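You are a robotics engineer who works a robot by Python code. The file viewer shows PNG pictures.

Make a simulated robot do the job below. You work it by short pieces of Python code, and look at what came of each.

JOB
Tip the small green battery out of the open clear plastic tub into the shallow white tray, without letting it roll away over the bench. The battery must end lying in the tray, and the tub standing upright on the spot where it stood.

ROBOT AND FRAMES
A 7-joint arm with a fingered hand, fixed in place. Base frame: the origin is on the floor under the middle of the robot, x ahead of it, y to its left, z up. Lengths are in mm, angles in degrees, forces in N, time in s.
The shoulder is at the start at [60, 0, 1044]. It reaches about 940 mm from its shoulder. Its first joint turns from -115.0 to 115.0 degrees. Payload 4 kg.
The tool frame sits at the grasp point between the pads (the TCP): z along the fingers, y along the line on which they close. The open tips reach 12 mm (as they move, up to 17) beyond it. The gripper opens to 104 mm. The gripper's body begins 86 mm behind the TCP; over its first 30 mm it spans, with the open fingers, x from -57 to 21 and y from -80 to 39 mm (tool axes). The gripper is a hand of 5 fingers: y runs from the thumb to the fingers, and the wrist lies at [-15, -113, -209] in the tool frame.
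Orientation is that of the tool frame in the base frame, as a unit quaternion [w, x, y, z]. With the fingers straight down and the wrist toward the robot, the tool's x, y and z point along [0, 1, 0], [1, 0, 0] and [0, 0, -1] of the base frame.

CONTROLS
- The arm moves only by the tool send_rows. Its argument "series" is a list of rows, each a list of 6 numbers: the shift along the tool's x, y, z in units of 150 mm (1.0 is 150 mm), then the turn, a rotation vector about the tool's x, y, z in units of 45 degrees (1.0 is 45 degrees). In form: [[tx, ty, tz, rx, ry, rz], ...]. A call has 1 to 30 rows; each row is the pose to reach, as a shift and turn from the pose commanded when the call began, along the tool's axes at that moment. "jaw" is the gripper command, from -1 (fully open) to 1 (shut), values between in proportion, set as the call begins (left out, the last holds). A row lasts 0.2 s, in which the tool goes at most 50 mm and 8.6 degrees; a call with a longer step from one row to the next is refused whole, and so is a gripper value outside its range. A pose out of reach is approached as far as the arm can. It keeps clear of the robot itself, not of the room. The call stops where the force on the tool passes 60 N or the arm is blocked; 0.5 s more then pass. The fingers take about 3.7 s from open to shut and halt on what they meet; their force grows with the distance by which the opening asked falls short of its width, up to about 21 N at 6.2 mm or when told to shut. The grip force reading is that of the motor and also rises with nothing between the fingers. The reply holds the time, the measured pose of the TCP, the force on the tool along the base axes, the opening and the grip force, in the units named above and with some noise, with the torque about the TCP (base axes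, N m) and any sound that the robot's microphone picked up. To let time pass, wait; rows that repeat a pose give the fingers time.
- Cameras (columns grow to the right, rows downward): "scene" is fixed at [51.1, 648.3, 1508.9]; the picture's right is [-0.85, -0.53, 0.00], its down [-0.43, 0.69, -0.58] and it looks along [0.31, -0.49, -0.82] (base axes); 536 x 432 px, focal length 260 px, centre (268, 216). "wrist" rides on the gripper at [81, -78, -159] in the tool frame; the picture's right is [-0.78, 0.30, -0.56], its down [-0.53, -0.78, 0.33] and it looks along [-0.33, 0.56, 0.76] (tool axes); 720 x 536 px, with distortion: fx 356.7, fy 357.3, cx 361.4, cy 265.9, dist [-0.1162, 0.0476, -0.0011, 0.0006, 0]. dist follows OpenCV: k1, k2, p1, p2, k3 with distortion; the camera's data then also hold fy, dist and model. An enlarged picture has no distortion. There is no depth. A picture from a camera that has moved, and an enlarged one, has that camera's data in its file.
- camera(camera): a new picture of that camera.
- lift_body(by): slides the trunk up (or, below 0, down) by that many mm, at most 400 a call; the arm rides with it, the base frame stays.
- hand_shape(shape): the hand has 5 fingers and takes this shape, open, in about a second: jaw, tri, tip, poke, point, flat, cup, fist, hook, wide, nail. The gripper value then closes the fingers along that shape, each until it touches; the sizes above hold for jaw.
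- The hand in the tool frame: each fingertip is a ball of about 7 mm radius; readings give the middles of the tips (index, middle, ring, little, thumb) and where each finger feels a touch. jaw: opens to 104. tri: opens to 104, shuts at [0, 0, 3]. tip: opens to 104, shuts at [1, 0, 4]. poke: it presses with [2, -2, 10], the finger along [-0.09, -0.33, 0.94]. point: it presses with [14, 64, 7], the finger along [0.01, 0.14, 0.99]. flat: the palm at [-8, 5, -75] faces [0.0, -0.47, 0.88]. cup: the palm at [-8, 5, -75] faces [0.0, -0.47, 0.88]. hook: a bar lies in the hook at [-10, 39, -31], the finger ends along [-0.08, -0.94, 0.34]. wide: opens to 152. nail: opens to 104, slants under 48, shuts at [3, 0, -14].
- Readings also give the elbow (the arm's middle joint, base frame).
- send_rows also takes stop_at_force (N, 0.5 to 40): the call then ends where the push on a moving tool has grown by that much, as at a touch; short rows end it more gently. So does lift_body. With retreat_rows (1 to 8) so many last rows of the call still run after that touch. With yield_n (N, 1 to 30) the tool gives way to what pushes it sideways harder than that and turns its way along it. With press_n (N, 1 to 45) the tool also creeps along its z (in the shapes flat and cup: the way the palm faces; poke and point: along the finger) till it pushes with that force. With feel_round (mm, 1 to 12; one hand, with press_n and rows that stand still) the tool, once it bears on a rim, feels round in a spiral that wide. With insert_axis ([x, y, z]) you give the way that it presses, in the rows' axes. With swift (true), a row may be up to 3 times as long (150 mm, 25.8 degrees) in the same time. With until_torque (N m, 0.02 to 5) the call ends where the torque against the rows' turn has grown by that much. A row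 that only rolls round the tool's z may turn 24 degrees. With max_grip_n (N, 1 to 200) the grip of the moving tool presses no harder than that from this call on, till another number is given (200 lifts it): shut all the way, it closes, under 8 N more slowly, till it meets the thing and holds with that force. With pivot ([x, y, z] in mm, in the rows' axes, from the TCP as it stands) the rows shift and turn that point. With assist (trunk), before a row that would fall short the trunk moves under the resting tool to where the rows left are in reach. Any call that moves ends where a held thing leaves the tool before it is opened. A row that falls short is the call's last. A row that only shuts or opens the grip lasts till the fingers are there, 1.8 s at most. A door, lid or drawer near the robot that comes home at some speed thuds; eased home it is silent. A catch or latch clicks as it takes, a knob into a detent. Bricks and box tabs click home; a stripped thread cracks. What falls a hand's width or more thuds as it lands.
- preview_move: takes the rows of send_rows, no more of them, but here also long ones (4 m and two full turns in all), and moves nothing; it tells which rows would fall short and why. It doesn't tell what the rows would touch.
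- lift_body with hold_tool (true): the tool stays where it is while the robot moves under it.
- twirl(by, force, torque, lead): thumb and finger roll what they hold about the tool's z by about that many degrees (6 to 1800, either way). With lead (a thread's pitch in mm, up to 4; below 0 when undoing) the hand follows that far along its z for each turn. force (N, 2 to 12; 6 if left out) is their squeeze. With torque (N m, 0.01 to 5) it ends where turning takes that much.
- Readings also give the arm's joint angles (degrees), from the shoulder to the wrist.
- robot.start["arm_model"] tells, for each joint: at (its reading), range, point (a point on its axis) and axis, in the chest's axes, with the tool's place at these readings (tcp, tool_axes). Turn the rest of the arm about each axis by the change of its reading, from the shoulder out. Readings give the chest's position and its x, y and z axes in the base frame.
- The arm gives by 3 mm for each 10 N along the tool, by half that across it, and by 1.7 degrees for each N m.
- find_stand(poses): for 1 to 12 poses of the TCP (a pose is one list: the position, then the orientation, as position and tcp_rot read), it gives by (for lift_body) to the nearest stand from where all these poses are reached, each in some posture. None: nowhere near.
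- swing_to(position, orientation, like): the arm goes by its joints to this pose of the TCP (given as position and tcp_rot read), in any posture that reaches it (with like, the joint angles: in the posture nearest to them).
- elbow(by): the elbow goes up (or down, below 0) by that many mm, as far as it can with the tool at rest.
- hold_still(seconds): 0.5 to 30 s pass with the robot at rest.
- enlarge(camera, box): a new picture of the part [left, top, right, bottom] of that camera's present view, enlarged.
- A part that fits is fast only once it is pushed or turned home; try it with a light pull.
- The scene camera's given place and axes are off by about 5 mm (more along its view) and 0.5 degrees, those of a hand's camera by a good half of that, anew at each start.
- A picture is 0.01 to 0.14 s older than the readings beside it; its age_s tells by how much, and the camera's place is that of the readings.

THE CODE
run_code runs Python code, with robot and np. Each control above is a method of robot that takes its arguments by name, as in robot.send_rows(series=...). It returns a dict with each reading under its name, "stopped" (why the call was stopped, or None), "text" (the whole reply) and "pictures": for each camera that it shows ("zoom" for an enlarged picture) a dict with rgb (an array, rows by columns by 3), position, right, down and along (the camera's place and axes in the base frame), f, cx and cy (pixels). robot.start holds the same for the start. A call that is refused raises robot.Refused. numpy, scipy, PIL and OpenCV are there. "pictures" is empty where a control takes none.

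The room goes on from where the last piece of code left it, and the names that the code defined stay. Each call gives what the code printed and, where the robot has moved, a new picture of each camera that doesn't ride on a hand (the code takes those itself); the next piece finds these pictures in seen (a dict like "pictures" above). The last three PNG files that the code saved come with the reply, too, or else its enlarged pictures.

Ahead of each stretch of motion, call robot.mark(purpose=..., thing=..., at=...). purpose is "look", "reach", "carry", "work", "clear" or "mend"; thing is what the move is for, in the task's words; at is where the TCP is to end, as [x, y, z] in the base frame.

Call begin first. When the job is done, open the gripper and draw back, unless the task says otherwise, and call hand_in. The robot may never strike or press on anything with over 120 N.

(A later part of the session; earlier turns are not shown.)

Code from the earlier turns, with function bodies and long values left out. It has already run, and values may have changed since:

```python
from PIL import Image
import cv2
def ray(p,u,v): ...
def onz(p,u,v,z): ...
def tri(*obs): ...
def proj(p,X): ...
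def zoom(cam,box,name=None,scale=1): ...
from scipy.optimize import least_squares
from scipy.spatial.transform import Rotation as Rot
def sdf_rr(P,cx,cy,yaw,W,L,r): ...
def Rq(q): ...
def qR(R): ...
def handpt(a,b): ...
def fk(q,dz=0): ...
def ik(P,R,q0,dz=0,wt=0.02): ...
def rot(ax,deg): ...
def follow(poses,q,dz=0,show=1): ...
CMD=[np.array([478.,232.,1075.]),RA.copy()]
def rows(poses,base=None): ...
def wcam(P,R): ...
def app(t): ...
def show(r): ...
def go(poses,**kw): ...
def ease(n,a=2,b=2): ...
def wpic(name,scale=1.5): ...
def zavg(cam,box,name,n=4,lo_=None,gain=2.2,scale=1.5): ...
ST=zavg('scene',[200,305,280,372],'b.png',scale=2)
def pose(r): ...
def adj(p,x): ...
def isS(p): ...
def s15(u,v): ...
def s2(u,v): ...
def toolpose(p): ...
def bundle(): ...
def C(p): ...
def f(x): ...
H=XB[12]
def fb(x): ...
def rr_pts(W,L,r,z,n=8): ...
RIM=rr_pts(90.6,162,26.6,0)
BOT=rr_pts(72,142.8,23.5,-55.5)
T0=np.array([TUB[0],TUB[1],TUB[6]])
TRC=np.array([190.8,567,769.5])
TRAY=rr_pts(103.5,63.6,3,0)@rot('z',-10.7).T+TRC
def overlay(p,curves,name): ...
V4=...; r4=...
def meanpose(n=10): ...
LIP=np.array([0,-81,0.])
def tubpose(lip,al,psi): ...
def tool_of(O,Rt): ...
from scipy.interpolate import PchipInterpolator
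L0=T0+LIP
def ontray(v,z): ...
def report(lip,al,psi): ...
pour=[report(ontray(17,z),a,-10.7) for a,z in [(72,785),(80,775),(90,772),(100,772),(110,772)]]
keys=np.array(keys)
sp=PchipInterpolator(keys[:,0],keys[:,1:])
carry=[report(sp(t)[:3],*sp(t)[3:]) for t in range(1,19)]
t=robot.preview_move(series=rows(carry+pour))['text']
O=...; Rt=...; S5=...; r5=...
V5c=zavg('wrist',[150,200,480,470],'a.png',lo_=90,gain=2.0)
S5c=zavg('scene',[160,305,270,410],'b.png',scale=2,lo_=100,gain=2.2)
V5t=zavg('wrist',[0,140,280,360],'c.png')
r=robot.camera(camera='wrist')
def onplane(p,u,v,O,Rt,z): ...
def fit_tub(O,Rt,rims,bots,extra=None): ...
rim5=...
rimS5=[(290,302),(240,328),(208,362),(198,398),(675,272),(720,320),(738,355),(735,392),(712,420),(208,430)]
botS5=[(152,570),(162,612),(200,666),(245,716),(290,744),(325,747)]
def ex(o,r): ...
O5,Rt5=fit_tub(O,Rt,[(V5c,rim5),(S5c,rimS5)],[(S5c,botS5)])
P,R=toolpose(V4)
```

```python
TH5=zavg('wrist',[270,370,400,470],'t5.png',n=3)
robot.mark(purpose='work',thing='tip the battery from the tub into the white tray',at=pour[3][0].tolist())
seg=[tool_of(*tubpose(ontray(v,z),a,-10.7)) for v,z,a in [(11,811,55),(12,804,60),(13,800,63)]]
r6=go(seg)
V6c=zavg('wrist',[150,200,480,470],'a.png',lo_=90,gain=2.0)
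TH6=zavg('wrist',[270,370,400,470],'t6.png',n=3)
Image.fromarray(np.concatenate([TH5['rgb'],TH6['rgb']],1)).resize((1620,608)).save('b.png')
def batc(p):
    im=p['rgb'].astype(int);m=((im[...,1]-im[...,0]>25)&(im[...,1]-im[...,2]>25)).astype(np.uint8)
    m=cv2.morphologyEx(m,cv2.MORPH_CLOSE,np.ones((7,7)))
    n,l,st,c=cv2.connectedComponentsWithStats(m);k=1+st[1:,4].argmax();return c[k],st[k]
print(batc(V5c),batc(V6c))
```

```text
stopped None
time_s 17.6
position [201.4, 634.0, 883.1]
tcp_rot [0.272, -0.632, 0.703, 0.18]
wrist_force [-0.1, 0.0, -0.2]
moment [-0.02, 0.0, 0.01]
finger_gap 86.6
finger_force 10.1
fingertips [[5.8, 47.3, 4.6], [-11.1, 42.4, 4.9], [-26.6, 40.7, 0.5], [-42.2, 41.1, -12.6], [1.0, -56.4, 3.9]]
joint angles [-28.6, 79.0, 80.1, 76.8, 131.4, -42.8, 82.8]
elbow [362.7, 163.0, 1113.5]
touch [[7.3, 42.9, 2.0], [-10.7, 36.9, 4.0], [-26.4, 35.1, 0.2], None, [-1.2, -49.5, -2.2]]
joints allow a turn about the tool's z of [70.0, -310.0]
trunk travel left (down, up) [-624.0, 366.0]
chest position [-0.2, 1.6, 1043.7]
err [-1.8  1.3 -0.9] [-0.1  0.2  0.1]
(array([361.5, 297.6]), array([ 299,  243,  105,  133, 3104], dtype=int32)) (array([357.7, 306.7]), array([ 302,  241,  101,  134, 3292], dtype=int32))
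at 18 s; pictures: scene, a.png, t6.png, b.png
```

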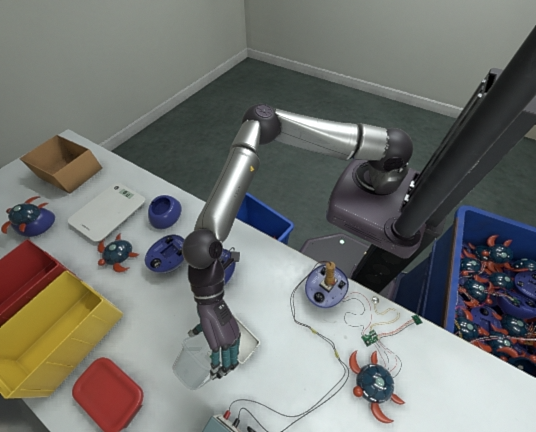

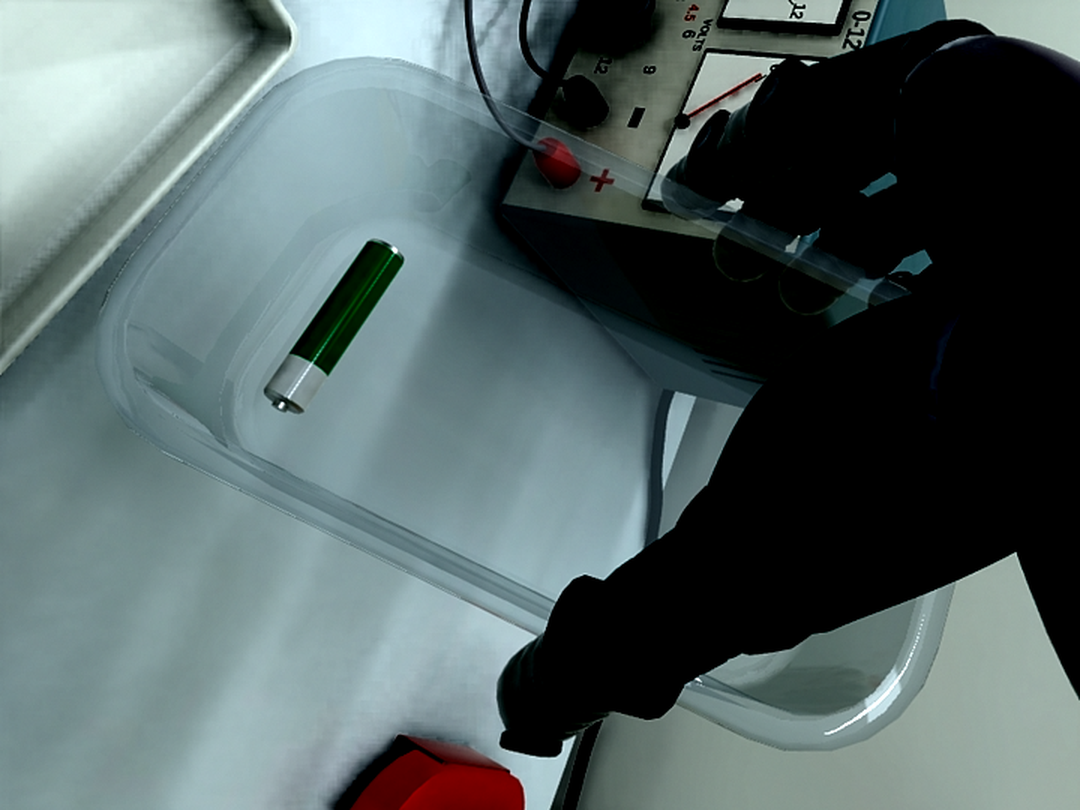

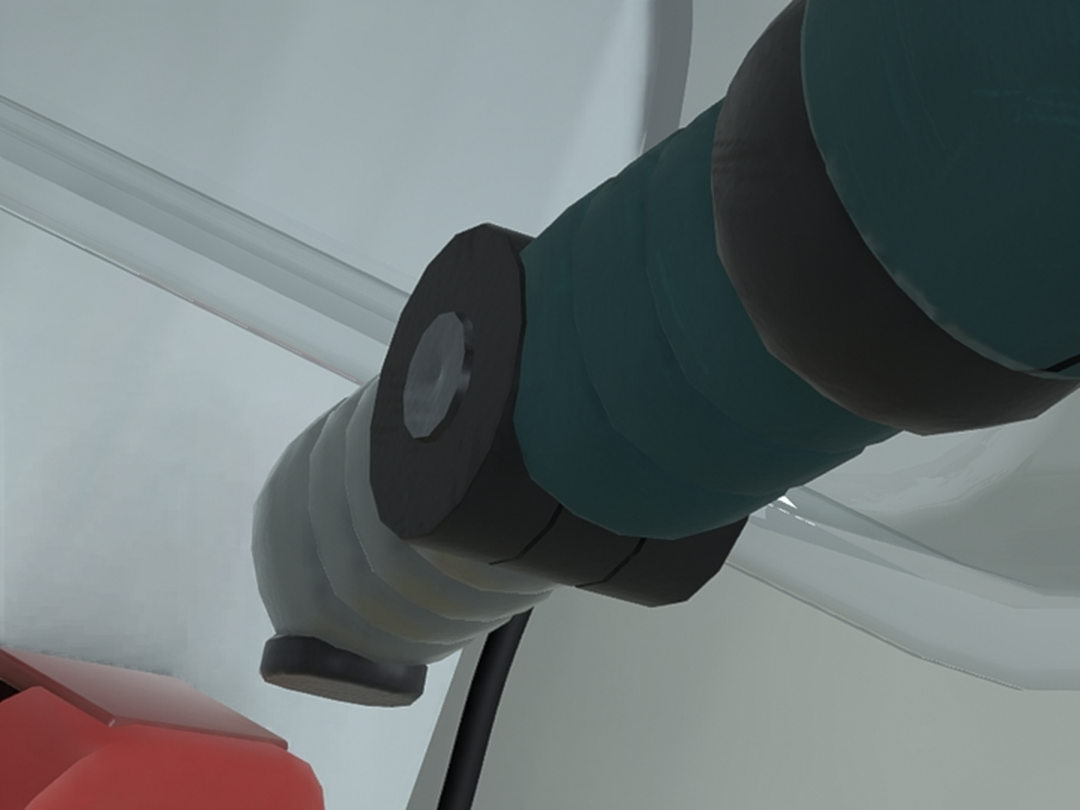

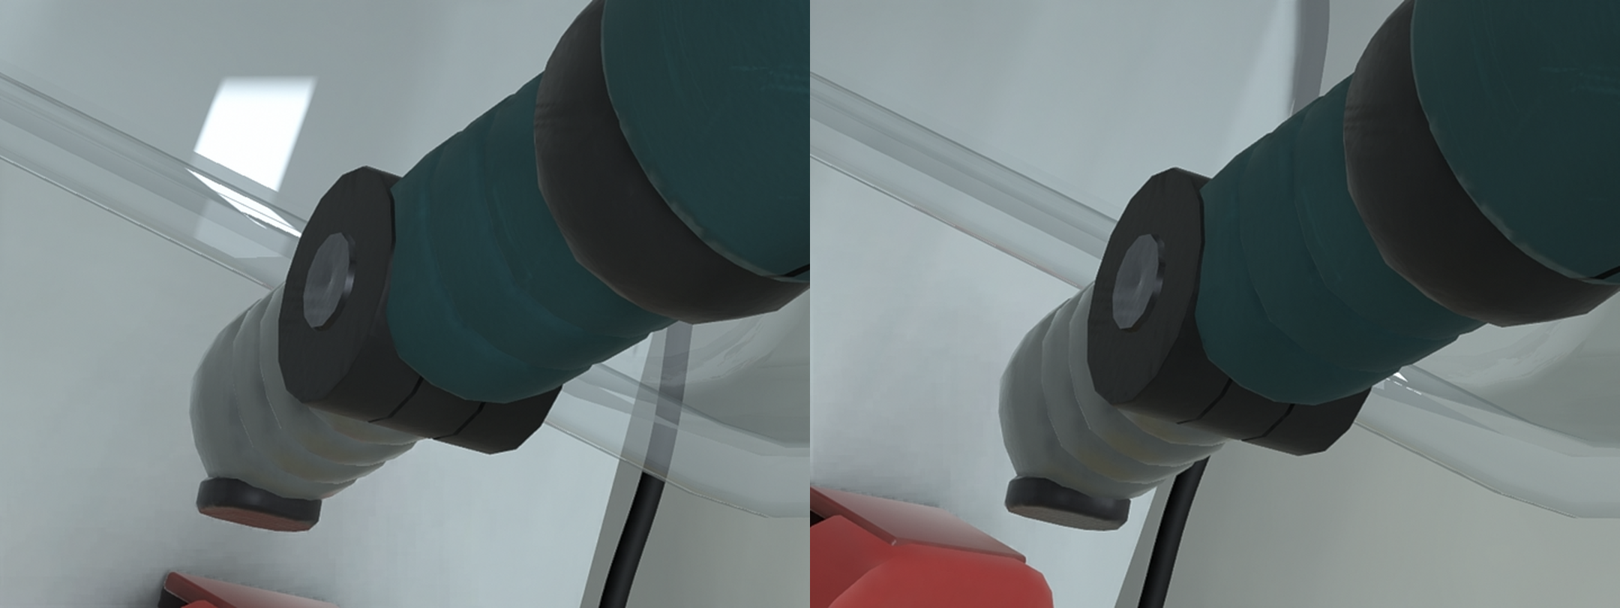

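```python
Oc,Rc=tubpose(sp(18)[:3],*sp(18)[3:])
Om=Oc+Rc@[2.4,1.9,-4.8];Rm=Rc@Rot.from_rotvec(np.radians([-1.6,2.9,0.7])).as_matrix()
Gp=Rm.T@(carry[-1][0]-Om);Gr=Rm.T@carry[-1][1]
def tool_of(O,Rt): return O+Rt@Gp,Rt@Gr
def tub_of(P,R): Rt=R@Gr.T;return P-Rt@Gp,Rt
plan=[(15.5,794,64),(16,786,68),(16,781,72),(16,777,75.5),(16,775,78),(16,773.5,80)]+[(16,773,a) for a in np.arange(81.3,96.1,1.3)]
pour=[report(ontray(v,z),a,-10.7) for v,z,a in plan]
t=robot.preview_move(series=rows(pour))['text'];print(t)
if t.startswith('every'):
    robot.mark(purpose='work',thing='tip the battery from the tub into the white tray',at=pour[-1][0].tolist())
    r7=go(pour)
    print(r7['text'])
    W7=wpic('w7.png')
    O,Rt=tub_of(*CMD)
    V7=zavg('wrist',[60,150,400,420],'a.png')
    overlay(V7,[RIM@Rt.T+O,TRAY],'a.png')
```

```text
al 64 lip [193.7 582.2 794. ] tcp [200.5 628.8 879.6] low [191.8 639.5 777.4] cam [238.4 453.4 955.9] wrist [ 269.3  488.6 1059.4]
al 68 lip [193.8 582.7 786. ] tcp [199.4 623.3 874.7] low [192.1 641.  773.4] cam [236.5 443.1 939.3] wrist [ 265.9  471.1 1045.3]
al 72 lip [193.8 582.7 781. ] tcp [198.3 617.1 872.3] low [192.2 641.7 772.4] cam [234.6 432.9 924.9] wrist [ 262.6  453.6 1032.9]
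al 76 lip [193.8 582.7 777. ] tcp [197.2 611.6 870.3] low [192.3 642.1 771.9] cam [233.  424.5 912.1] wrist [ 259.8  438.7 1021.5]
al 78 lip [193.8 582.7 775. ] tcp [196.5 607.6 869.5] low [192.3 642.3 772.4] cam [231.9 418.9 903.5] wrist [ 257.9  428.3 1013.6]
al 80 lip [193.8 582.7 773.5] tcp [195.9 604.3 868.8] low [192.3 642.3 773. ] cam [231.1 414.6 896.5] wrist [ 256.3  420.2 1007.1]
al 81 lip [193.8 582.7 773. ] tcp [195.5 602.2 868.7] low [175.4 586.2 773. ] cam [230.6 411.9 892.4] wrist [ 255.3  415.1 1003.2]
al 83 lip [193.8 582.7 773. ] tcp [195.  600.  869.2] low [175.4 586.2 773. ] cam [230.1 409.2 888.7] wrist [254.4 410.  999.6]
al 84 lip [193.8 582.7 773. ] tcp [194.6 597.9 869.5] low [175.4 586.2 773. ] cam [229.6 406.7 885. ] wrist [253.4 405.  996. ]
al 85 lip [193.8 582.7 773. ] tcp [194.2 595.7 869.8] low [175.4 586.2 773. ] cam [229.1 404.2 881.2] wrist [252.5 400.  992.2]
al 86 lip [193.8 582.7 773. ] tcp [193.8 593.6 870.1] low [175.4 586.2 773. ] cam [228.7 401.9 877.3] wrist [251.6 395.2 988.3]
al 88 lip [193.8 582.7 773. ] tcp [193.4 591.4 870.3] low [175.4 586.2 773. ] cam [228.3 399.6 873.4] wrist [250.7 390.4 984.3]
al 89 lip [193.8 582.7 773. ] tcp [193.  589.2 870.5] low [175.4 586.2 773. ] cam [227.9 397.4 869.5] wrist [249.8 385.8 980.2]
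al 90 lip [193.8 582.7 773. ] tcp [192.6 587.1 870.6] low [175.4 586.2 773. ] cam [227.5 395.3 865.4] wrist [248.9 381.2 976. ]
al 92 lip [193.8 582.7 773. ] tcp [192.2 584.9 870.7] low [175.4 586.2 773. ] cam [227.1 393.3 861.4] wrist [248.1 376.7 971.7]
al 93 lip [193.8 582.7 773. ] tcp [191.8 582.7 870.7] low [175.4 586.2 773. ] cam [226.7 391.3 857.3] wrist [247.3 372.3 967.3]
al 94 lip [193.8 582.7 773. ] tcp [191.4 580.5 870.7] low [175.4 586.2 773. ] cam [226.4 389.5 853.1] wrist [246.5 368.  962.8]
al 96 lip [193.8 582.7 773. ] tcp [190.9 578.4 870.6] low [175.4 586.2 773. ] cam [226.  387.8 848.9] wrist [245.7 363.9 958.2]
every row is in reach
fingertips at the last pose, as now bent (base frame): [[145.0, 592.0, 859.0], [150.0, 595.0, 876.0], [150.0, 596.0, 893.0], [147.0, 590.0, 912.0], [244.0, 567.0, 875.0]]
stopped None
time_s 21.6
position [190.7, 577.0, 870.9]
tcp_rot [0.486, -0.516, 0.621, 0.336]
wrist_force [-0.2, -0.2, -1.0]
moment [0.03, 0.03, 0.03]
finger_gap 86.6
finger_force 9.8
fingertips [[4.9, 46.4, 4.9], [-10.6, 41.5, 4.3], [-27.2, 40.0, -0.4], [-42.2, 41.1, -12.6], [-0.3, -56.6, 3.1]]
joint angles [-16.3, 74.1, 61.6, 107.6, 115.2, 14.9, 81.7]
elbow [381.3, 95.7, 1141.9]
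touch [[6.3, 42.3, 1.0], [-9.8, 36.1, 4.1], [-26.9, 35.2, 0.6], None, [-0.1, -50.5, -2.4]]
joints allow a turn about the tool's z of [70.0, -110.0]
trunk travel left (down, up) [-624.0, 366.0]
chest position [-0.2, 1.0, 1043.7]
err [-0.2 -1.4  0.3] [0.1 0.1 0.2]
time_s: 21.6
position: [190.7, 577.0, 870.9]
tcp_rot: [0.486, -0.516, 0.621, 0.336]
wrist_force: [-0.2, -0.2, -1.0]
moment: [0.03, 0.03, 0.03]
finger_gap: 86.6
finger_force: 9.8
shape: wide
fingertips: [[4.9, 46.4, 4.9], [-10.6, 41.5, 4.3], [-27.2, 40.0, -0.4], [-42.2, 41.1, -12.6], [-0.3, -56.6, 3.1]]
touch: [[6.3, 42.3, 1.0], [-9.8, 36.1, 4.1], [-26.9, 35.2, 0.6], -, [-0.1, -50.5, -2.4]]
joint angles: [-16.3, 74.1, 61.6, 107.6, 115.2, 14.9, 81.7]
elbow: [381.3, 95.7, 1141.9]
joints allow a turn about the tool's z of: [70.0, -110.0]
trunk travel left (down, up): [-624.0, 366.0]
chest position: [-0.2, 1.0, 1043.7]
chest axes: [[1.0, 0.0, -0.0013], [0.0, 1.0, -0.0019], [0.0013, 0.0019, 1.0]]
at 22 s; pictures: scene, w7.png, a.png
```

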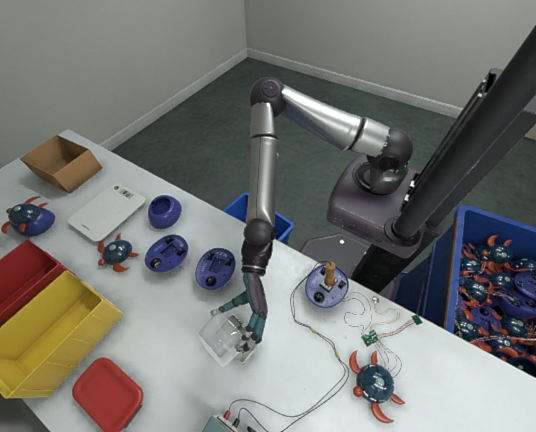

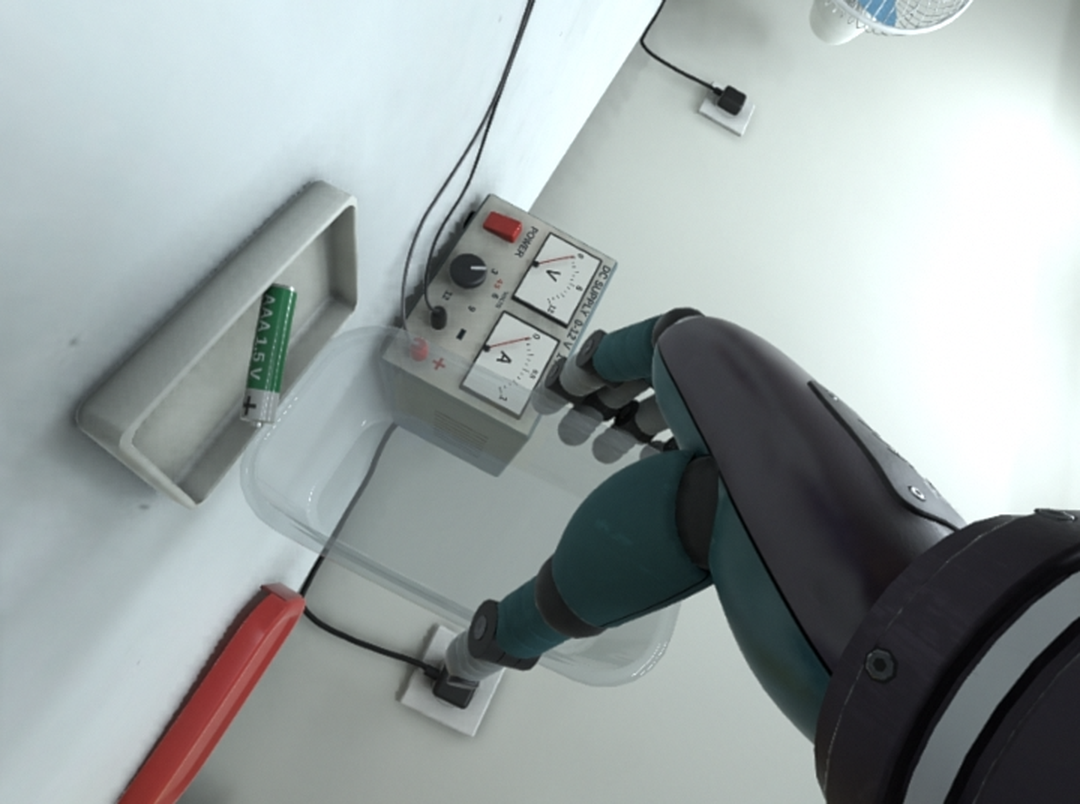

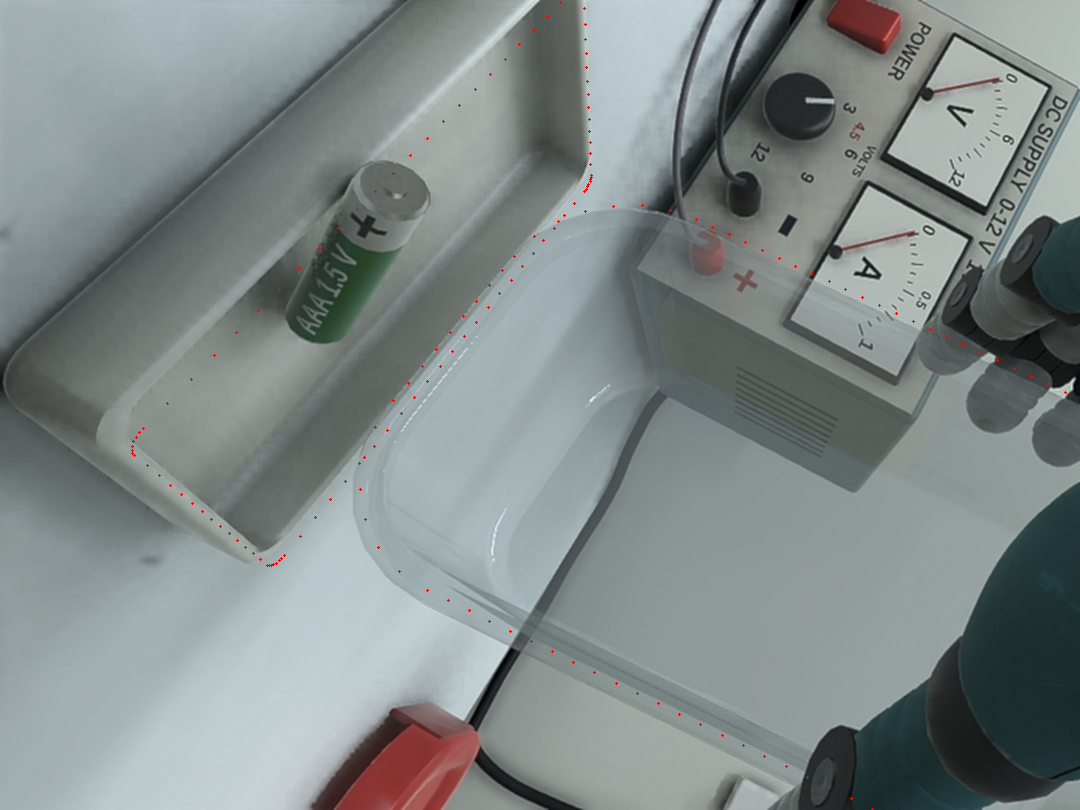

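```python
import time
time.sleep(1.0)
W8=wpic('w8.png')
V8=zavg('wrist',[30,100,300,360],'a.png')
overlay(V8,[RIM@Rt.T+O,TRAY],'a.png')
S8=zavg('scene',[200,305,280,372],'b.png',scale=2)
overlay(S8,[TRAY],'b.png')
```

```text
at 22 s; pictures: w8.png, a.png, b.png
```

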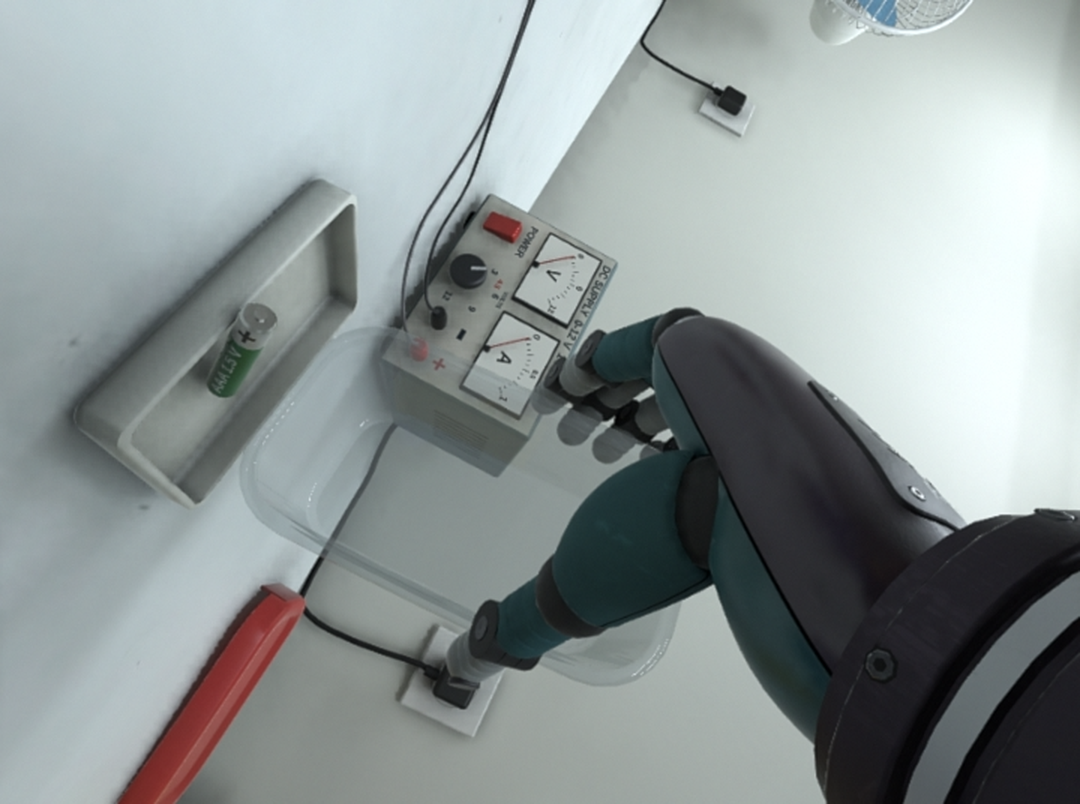

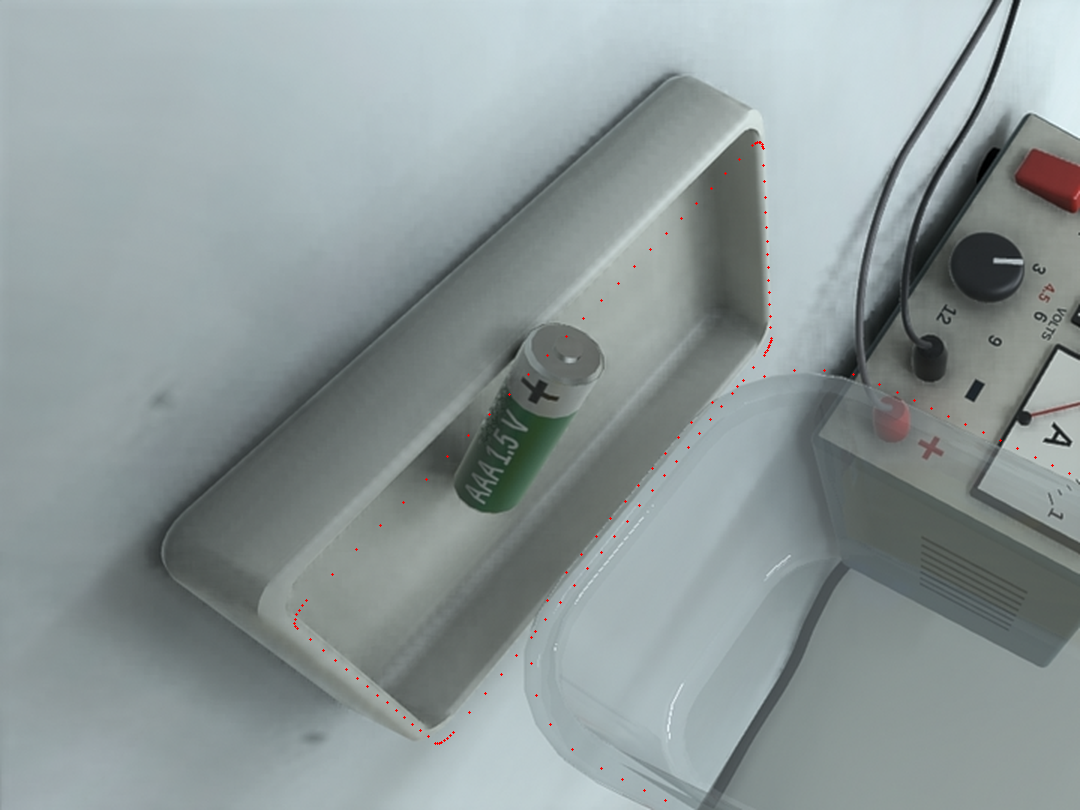

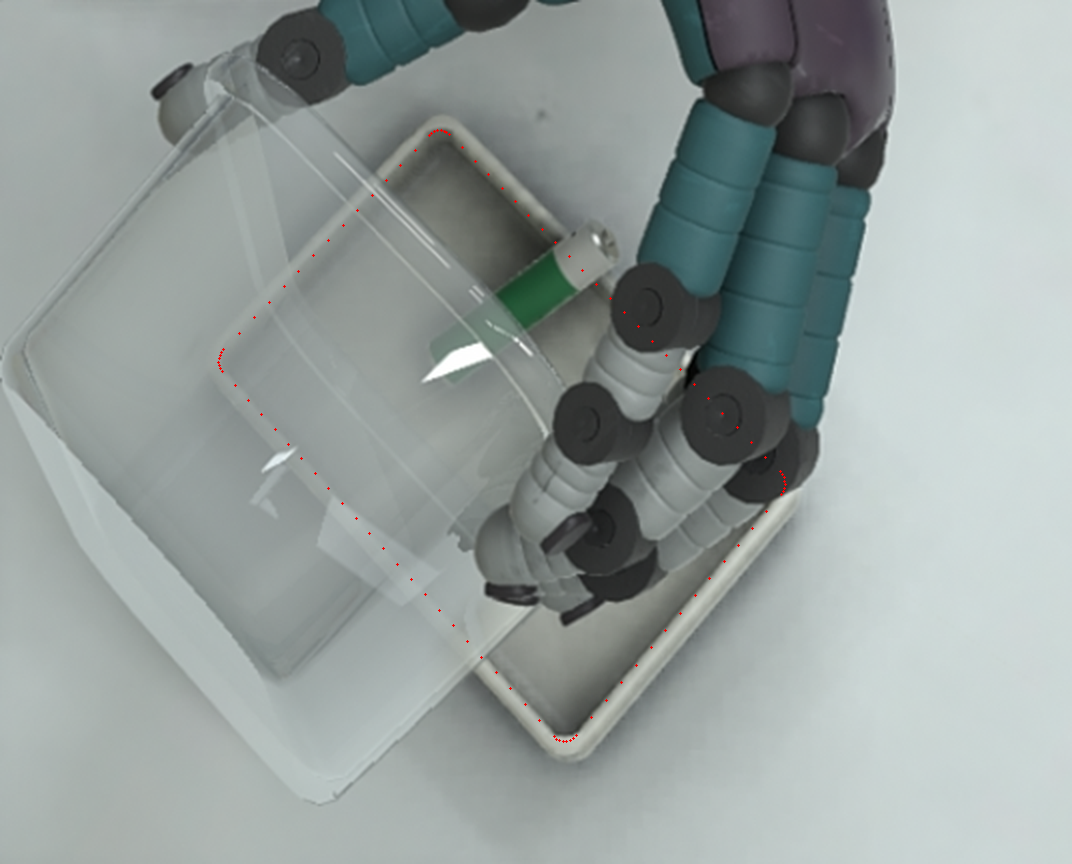

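```python
V8b=zavg('wrist',[30,100,300,360],'a.png')
print('speckC',onz(C(V8),159,400,H),tri((C(V8),159,400),(C(S8),541,115)))
print('speck2',onz(C(ST),192,352,H),tri((C(V8),314,738),(C(ST),192,352)))
print('corner near +x',tri((C(V8),278,606),(C(S8),443,122)))
print('corner far -x',tri((C(V8),767,330),(C(S8),569,747)))
print('corner far +x',tri((C(V8),425,735),(C(S8),215,361)))
print('corner near -x',tri((C(V8),755,121),(C(S8),791,483)))
nub=tri((C(V8),569,348),(C(S8),607,241));print('nub',nub)
print('minus end',tri((C(V8),489,485),(C(S8),441,364)))
print('band',tri((C(V8),545,388),(C(S8),563,271)))
Rtr=rot('z',-10.7)
print('nub in tray',(nub[0]-TRC)@Rtr)
print(toolpose(V8)[0],CMD[0])
V8c=zavg('wrist',[150,200,480,470],'b.png',lo_=90,gain=2.0)
S8c=zavg('scene',[190,295,280,375],'c.png',scale=2,lo_=100,gain=2.2)
```

```text
speckC [220.3 506.6 754.3] (array([221.2, 509.9, 752.1]), [1.1, 1.1])
speck2 [256.2 588.5 754.3] (array([256. , 588.3, 751.4]), [0.9, 0.9])
corner near +x (array([235.2, 525.1, 768.3]), [0.5, 0.5])
corner far -x (array([144.5, 606.7, 767.4]), [1.1, 1.1])
corner far +x (array([247.4, 588.2, 766.4]), [0.4, 0.4])
corner near -x (array([133.5, 544.8, 767.5]), [0.8, 0.8])
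nub (array([189.5, 527.4, 775.6]), [1.1, 1.1])
minus end (array([207.7, 563.4, 760.9]), [1.3, 1.3])
band (array([194.5, 536.5, 771.9]), [1.3, 1.3])
nub in tray [  6.1 -39.1   6.1]
[190.4 577.  871.6] [190.9 578.4 870.6]
at 22 s; pictures: a.png, b.png, c.png
```

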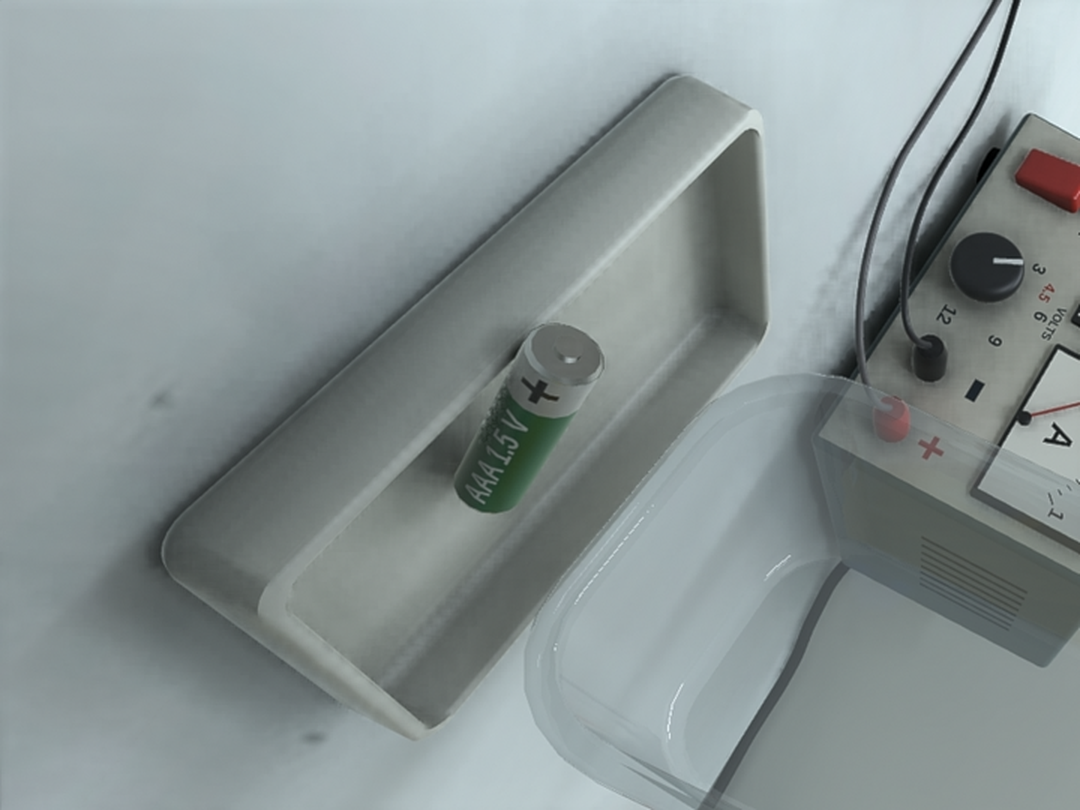

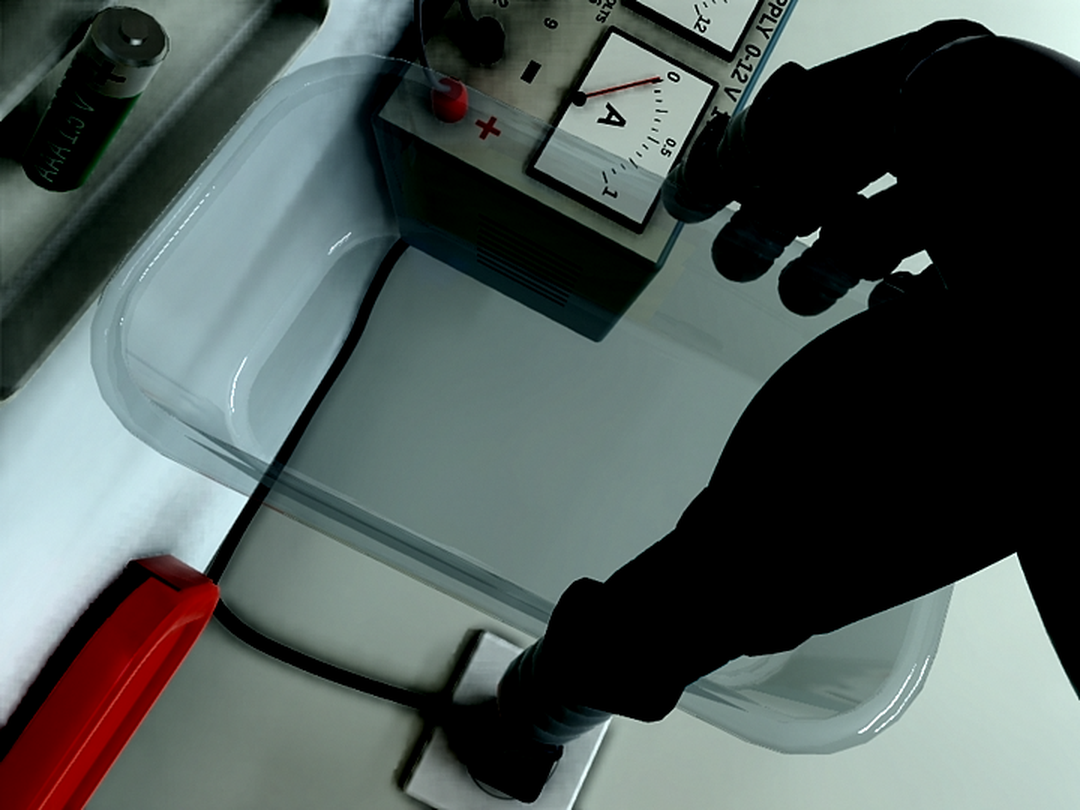

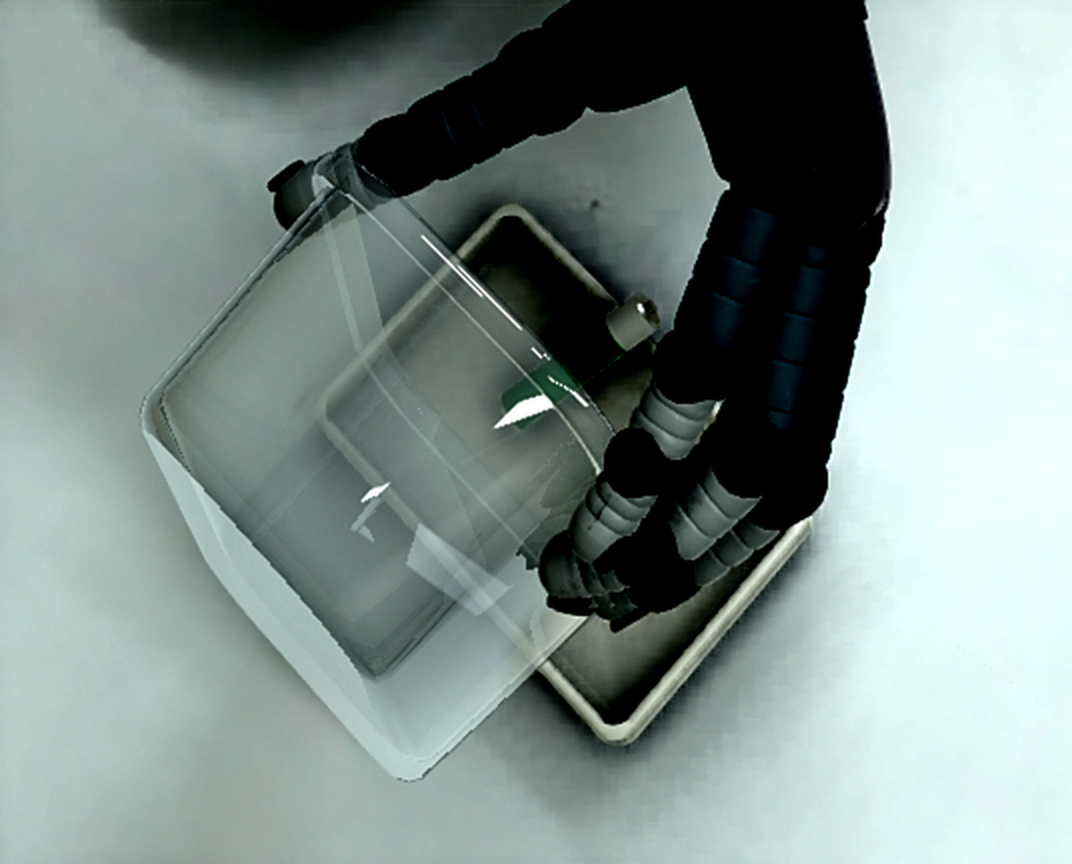

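```python
rim8=[(370,54),(322,61),(285,79),(195,178),(118,268),(95,312),(92,365),(112,413),(153,449),(240,492),(380,560),(520,629),(700,714),(760,743),(820,754),(875,738),(915,699),(940,648),(953,595),(425,65)]
O,Rt=tub_of(*toolpose(V8c))
O8,Rt8=fit_tub(O,Rt,[(V8c,rim8)],[])
E=np.array([0,-71.4,-57.6])
def epose(e,al,psi):
    Rt=rot('z',psi)@rot('x',al);return np.array(e)-Rt@E,Rt
def erep(e,al,psi):
    O,Rt=epose(e,al,psi);return report(O+Rt@LIP,al,psi)
O,Rt=tub_of(*CMD);e0=O+Rt@E;print('e0',e0)
a0=plan[-1][2]
keys=np.array([(0,*e0,a0,-10.7),(1,*(e0+[0,0,4]),a0-1,-10.7),(3,*(e0+[-1,-8,15]),87,-10.7),(6,196,575,799,79,-11),(9,187,522,794,75,-11),(10,186.3,519,787,75,-11),(12,186.3,519,774,75,-11),(13,186.3,519,772.5,75,-11)])
sp2=PchipInterpolator(keys[:,0],keys[:,1:])
seg=[erep(sp2(t)[:3],*sp2(t)[3:]) for t in range(1,14)]
t=robot.preview_move(series=rows(seg))['text'];print(t)
```

```text
fit [ 2.2 -0.5 -0.5 -0.3  0.4  0.4] sd [0.2 1.8 1.4 3.4 1.7 0.7] [ 0.3  0.1 -0.3 -0.6  0.1  0.3  0.2  0.1 -0.   0.   0.   0.2 -0.2 -0.1
  0.   0.1 -0.2  0.  -0.   0.1  0.  -0.  -0.  -0.   0.   0. ]
e0 [204.2 638.1 788.2]
al 95 lip [193.7 582.5 778. ] tcp [191.2 579.8 875.6] low [175.3 585.9 778. ] cam [226.2 388.8 857.1] wrist [246.2 366.8 966.7]
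al 91 lip [193.3 579.3 788. ] tcp [191.8 582.3 885.6] low [174.9 582.8 788. ] cam [226.7 390.6 877.9] wrist [247.9 374.9 988.3]
al 87 lip [192.5 573.1 796.6] tcp [192.4 583.1 893.8] low [174.1 576.6 796.6] cam [227.2 391.4 899.4] wrist [ 249.9  383.7 1010.4]
al 84 lip [190.7 559.8 799. ] tcp [191.6 574.9 895.5] low [172.3 563.3 799. ] cam [226.3 383.7 910.9] wrist [ 250.1  381.9 1021.9]
al 81 lip [187.8 538.6 800.1] tcp [189.6 558.2 895.8] low [169.5 542.1 800.1] cam [224.  367.8 919.9] wrist [ 248.9  371.2 1030.7]
al 79 lip [184.9 517.7 800.6] tcp [187.4 540.9 895.5] low [183.7 577.3 799. ] cam [221.7 351.5 926.4] wrist [ 247.3  358.9 1036.7]
al 77 lip [181.6 497.  801.1] tcp [184.7 523.2 895.2] low [180.4 556.6 797.7] cam [219.2 334.8 931.8] wrist [ 245.5  345.7 1041.7]
al 76 lip [178.1 476.7 801.3] tcp [181.7 505.3 894.6] low [176.9 536.1 796.3] cam [216.4 317.9 936. ] wrist [ 243.3  331.7 1045.4]
al 75 lip [175.9 464.9 799.6] tcp [179.7 494.6 892.7] low [174.7 524.3 794. ] cam [214.5 307.7 936. ] wrist [ 241.6  322.7 1045.2]
al 75 lip [175.2 461.9 792.6] tcp [179.  491.6 885.7] low [174.  521.3 787. ] cam [213.8 304.7 929. ] wrist [ 240.9  319.7 1038.2]
al 75 lip [175.2 461.9 785. ] tcp [179.  491.6 878. ] low [174.  521.3 779.4] cam [213.8 304.7 921.4] wrist [ 240.9  319.7 1030.6]
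al 75 lip [175.2 461.9 779.6] tcp [179.  491.6 872.7] low [174.  521.3 774. ] cam [213.8 304.7 916. ] wrist [ 240.9  319.7 1025.2]
al 75 lip [175.2 461.9 778.1] tcp [179.  491.6 871.2] low [174.  521.3 772.5] cam [213.8 304.7 914.5] wrist [ 240.9  319.7 1023.7]
every row is in reach
fingertips at the last pose, as now bent (base frame): [[133.0, 501.0, 859.0], [139.0, 510.0, 873.0], [139.0, 517.0, 888.0], [137.0, 518.0, 908.0], [233.0, 481.0, 877.0]]
at 22 s; pictures: scene
```

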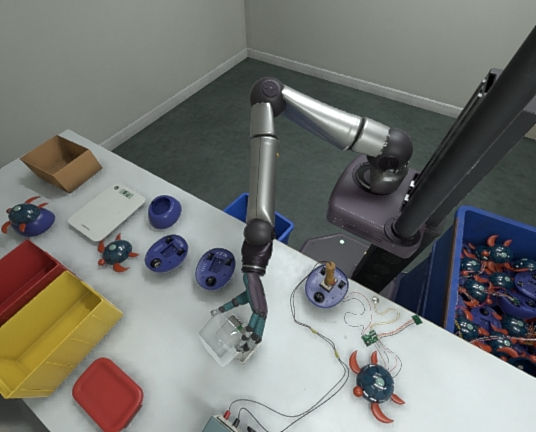

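```python
keys=np.array([(0,*e0,a0,-10.7),(1,*(e0+[0,0,4]),a0-1,-10.7),(3,*(e0+[-1,-8,15]),87,-10.7),(6,195,573,799,79,-11),(9,185.7,520,794,75,-11),(10,185,518,787,75,-11),(12,185,518,773,75,-11),(13,185,518,771,75,-11)])
sp2=PchipInterpolator(keys[:,0],keys[:,1:])
seg=[tool_of(*epose(sp2(t)[:3],*sp2(t)[3:])) for t in range(1,14)]
robot.mark(purpose='mend',thing='battery propped on the rim of the white tray',at=seg[-1][0].tolist())
r9=go(seg)
W9=wpic('w9.png')
V9=zavg('wrist',[130,190,340,380],'a.png',lo_=70,gain=1.7)
S9=zavg('scene',[200,295,280,367],'b.png',scale=2,lo_=70,gain=1.7)
```

```text
stopped None
time_s 25.0
position [175.3, 488.2, 868.7]
tcp_rot [0.367, -0.579, 0.689, 0.235]
wrist_force [-0.6, -0.6, -0.9]
moment [-0.02, 0.01, -0.01]
finger_gap 85.8
finger_force 9.9
fingertips [[7.2, 46.8, 4.1], [-9.6, 41.4, 3.7], [-27.2, 40.0, -0.4], [-42.7, 39.6, -12.0], [0.2, -57.6, 2.0]]
joint angles [-7.4, 65.4, 69.2, 117.8, 119.3, -5.3, 94.6]
elbow [375.2, 43.2, 1190.4]
touch [[6.4, 41.9, 1.3], [-10.1, 36.2, 4.5], [-26.9, 33.9, -0.7], None, [0.0, -50.1, -1.2]]
joints allow a turn about the tool's z of [100.0, -360.0]
trunk travel left (down, up) [-624.0, 366.0]
chest position [2.5, 2.1, 1044.9]
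err [-2.4 -2.4 -1. ] [-0.1  0.1 -0.1]
at 25 s; pictures: scene, w9.png, a.png, b.png
```

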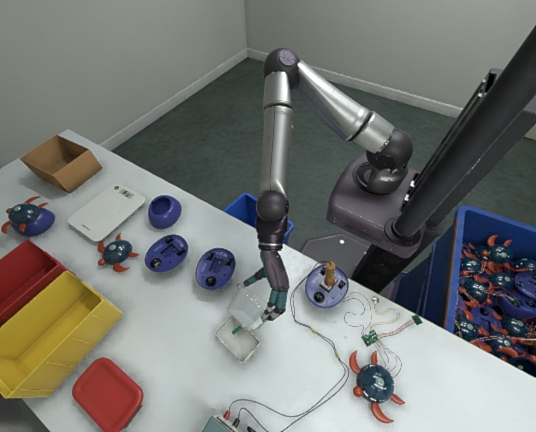

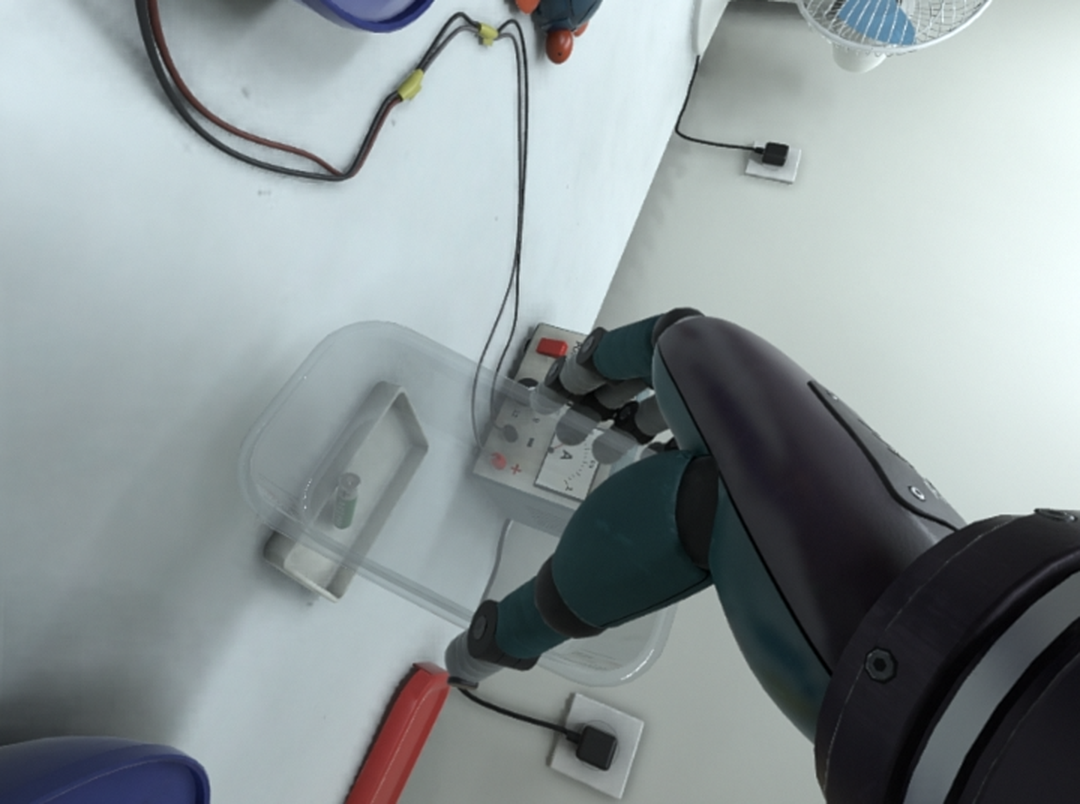

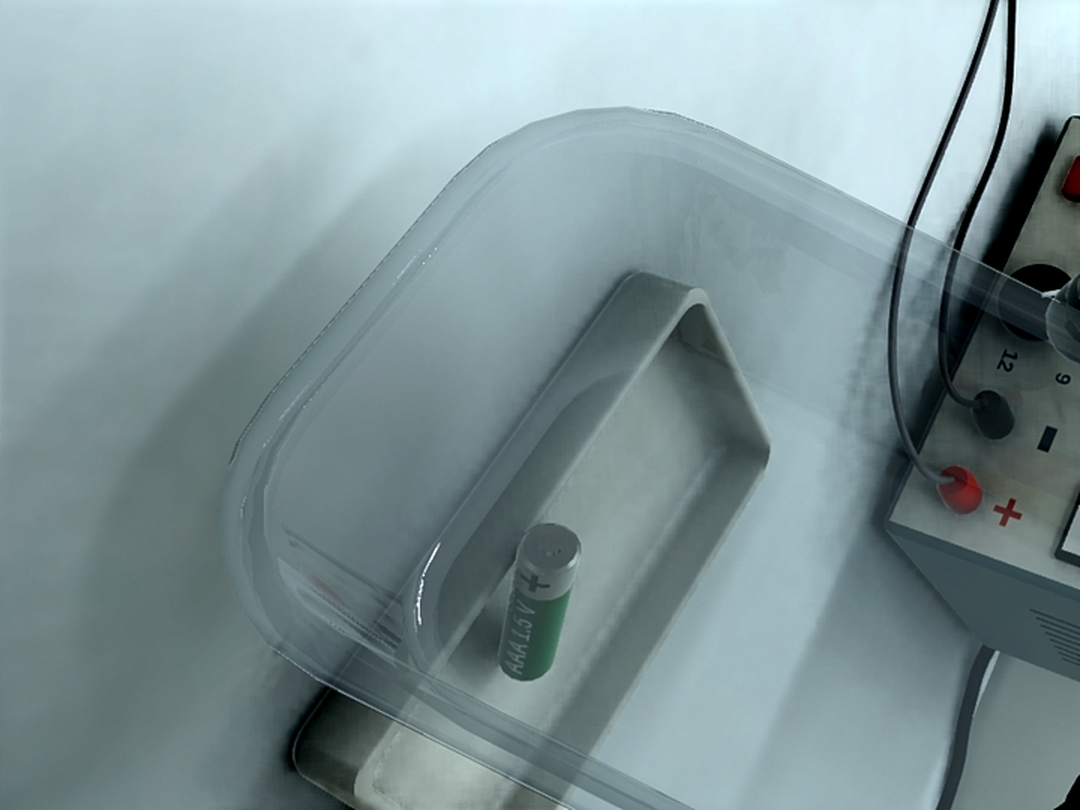

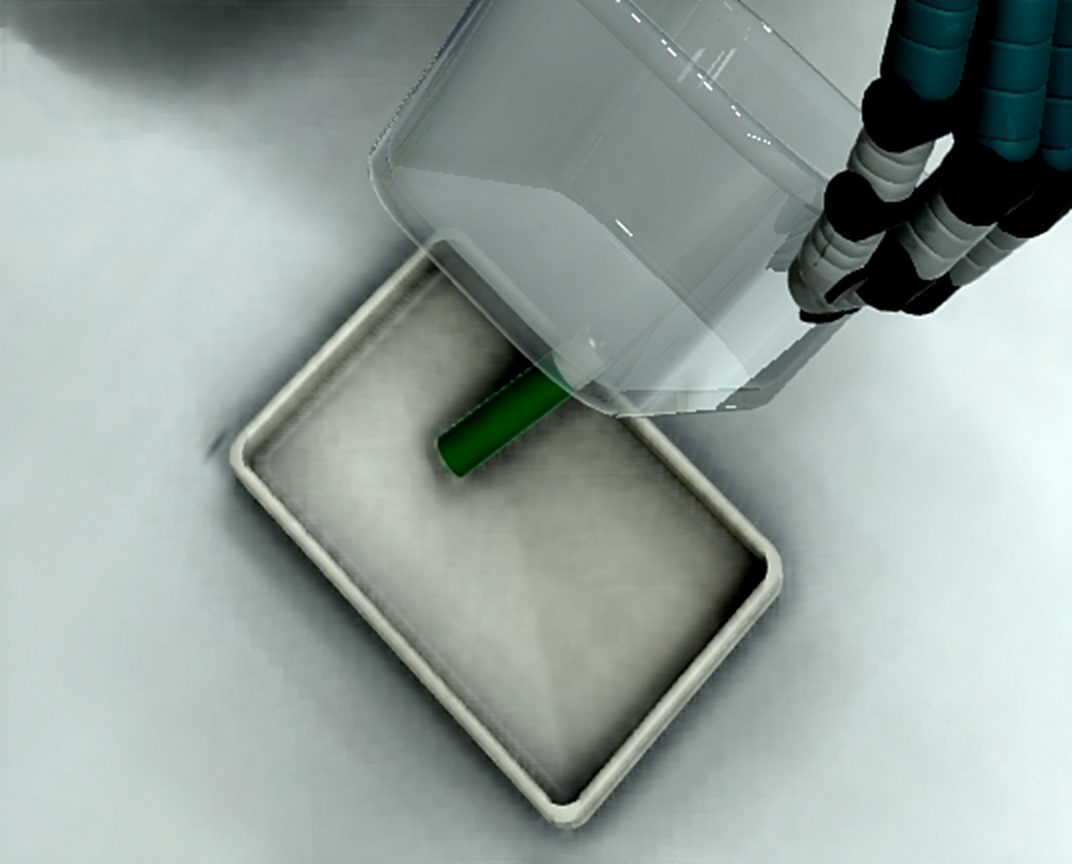

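```python
V9c=zavg('wrist',[150,200,480,470],'a.png',lo_=90,gain=2.0)
S9c=zavg('scene',[215,272,290,340],'b.png',scale=2,lo_=100,gain=2.2)
V9s=zavg('wrist',[110,20,270,160],'c.png',lo_=120,gain=2.2)
print('A',onz(C(W9),*s15(246,91),H),'B',onz(C(W9),*s15(264,192),H),' ref A 102.1 393.3  B 118.9 421.2')
print('corner near -x',tri((C(V9),699,296),(C(S9),773,569)),'far -x',tri((C(V9),769,452),(C(S9),568,813)),'near +x',tri((C(V9),367,785),(C(S9),446,234)))
print('nub',tri((C(V9),550,545),(C(S8),607,241)))
print(toolpose(V9)[0],CMD[0])
```

```text
A [100.7 391.7 754.3] B [118.  419.  754.3]  ref A 102.1 393.3  B 118.9 421.2
corner near -x (array([133.1, 544.8, 768. ]), [1.2, 1.2]) far -x (array([144.7, 606.4, 767. ]), [0.9, 0.9]) near +x (array([235.1, 525.6, 767.9]), [1.3, 1.3])
nub (array([189.5, 527.5, 775.5]), [1.2, 1.2])
[174.5 489.5 868.9] [177.7 490.6 869.7]
at 25 s; pictures: a.png, b.png, c.png
```

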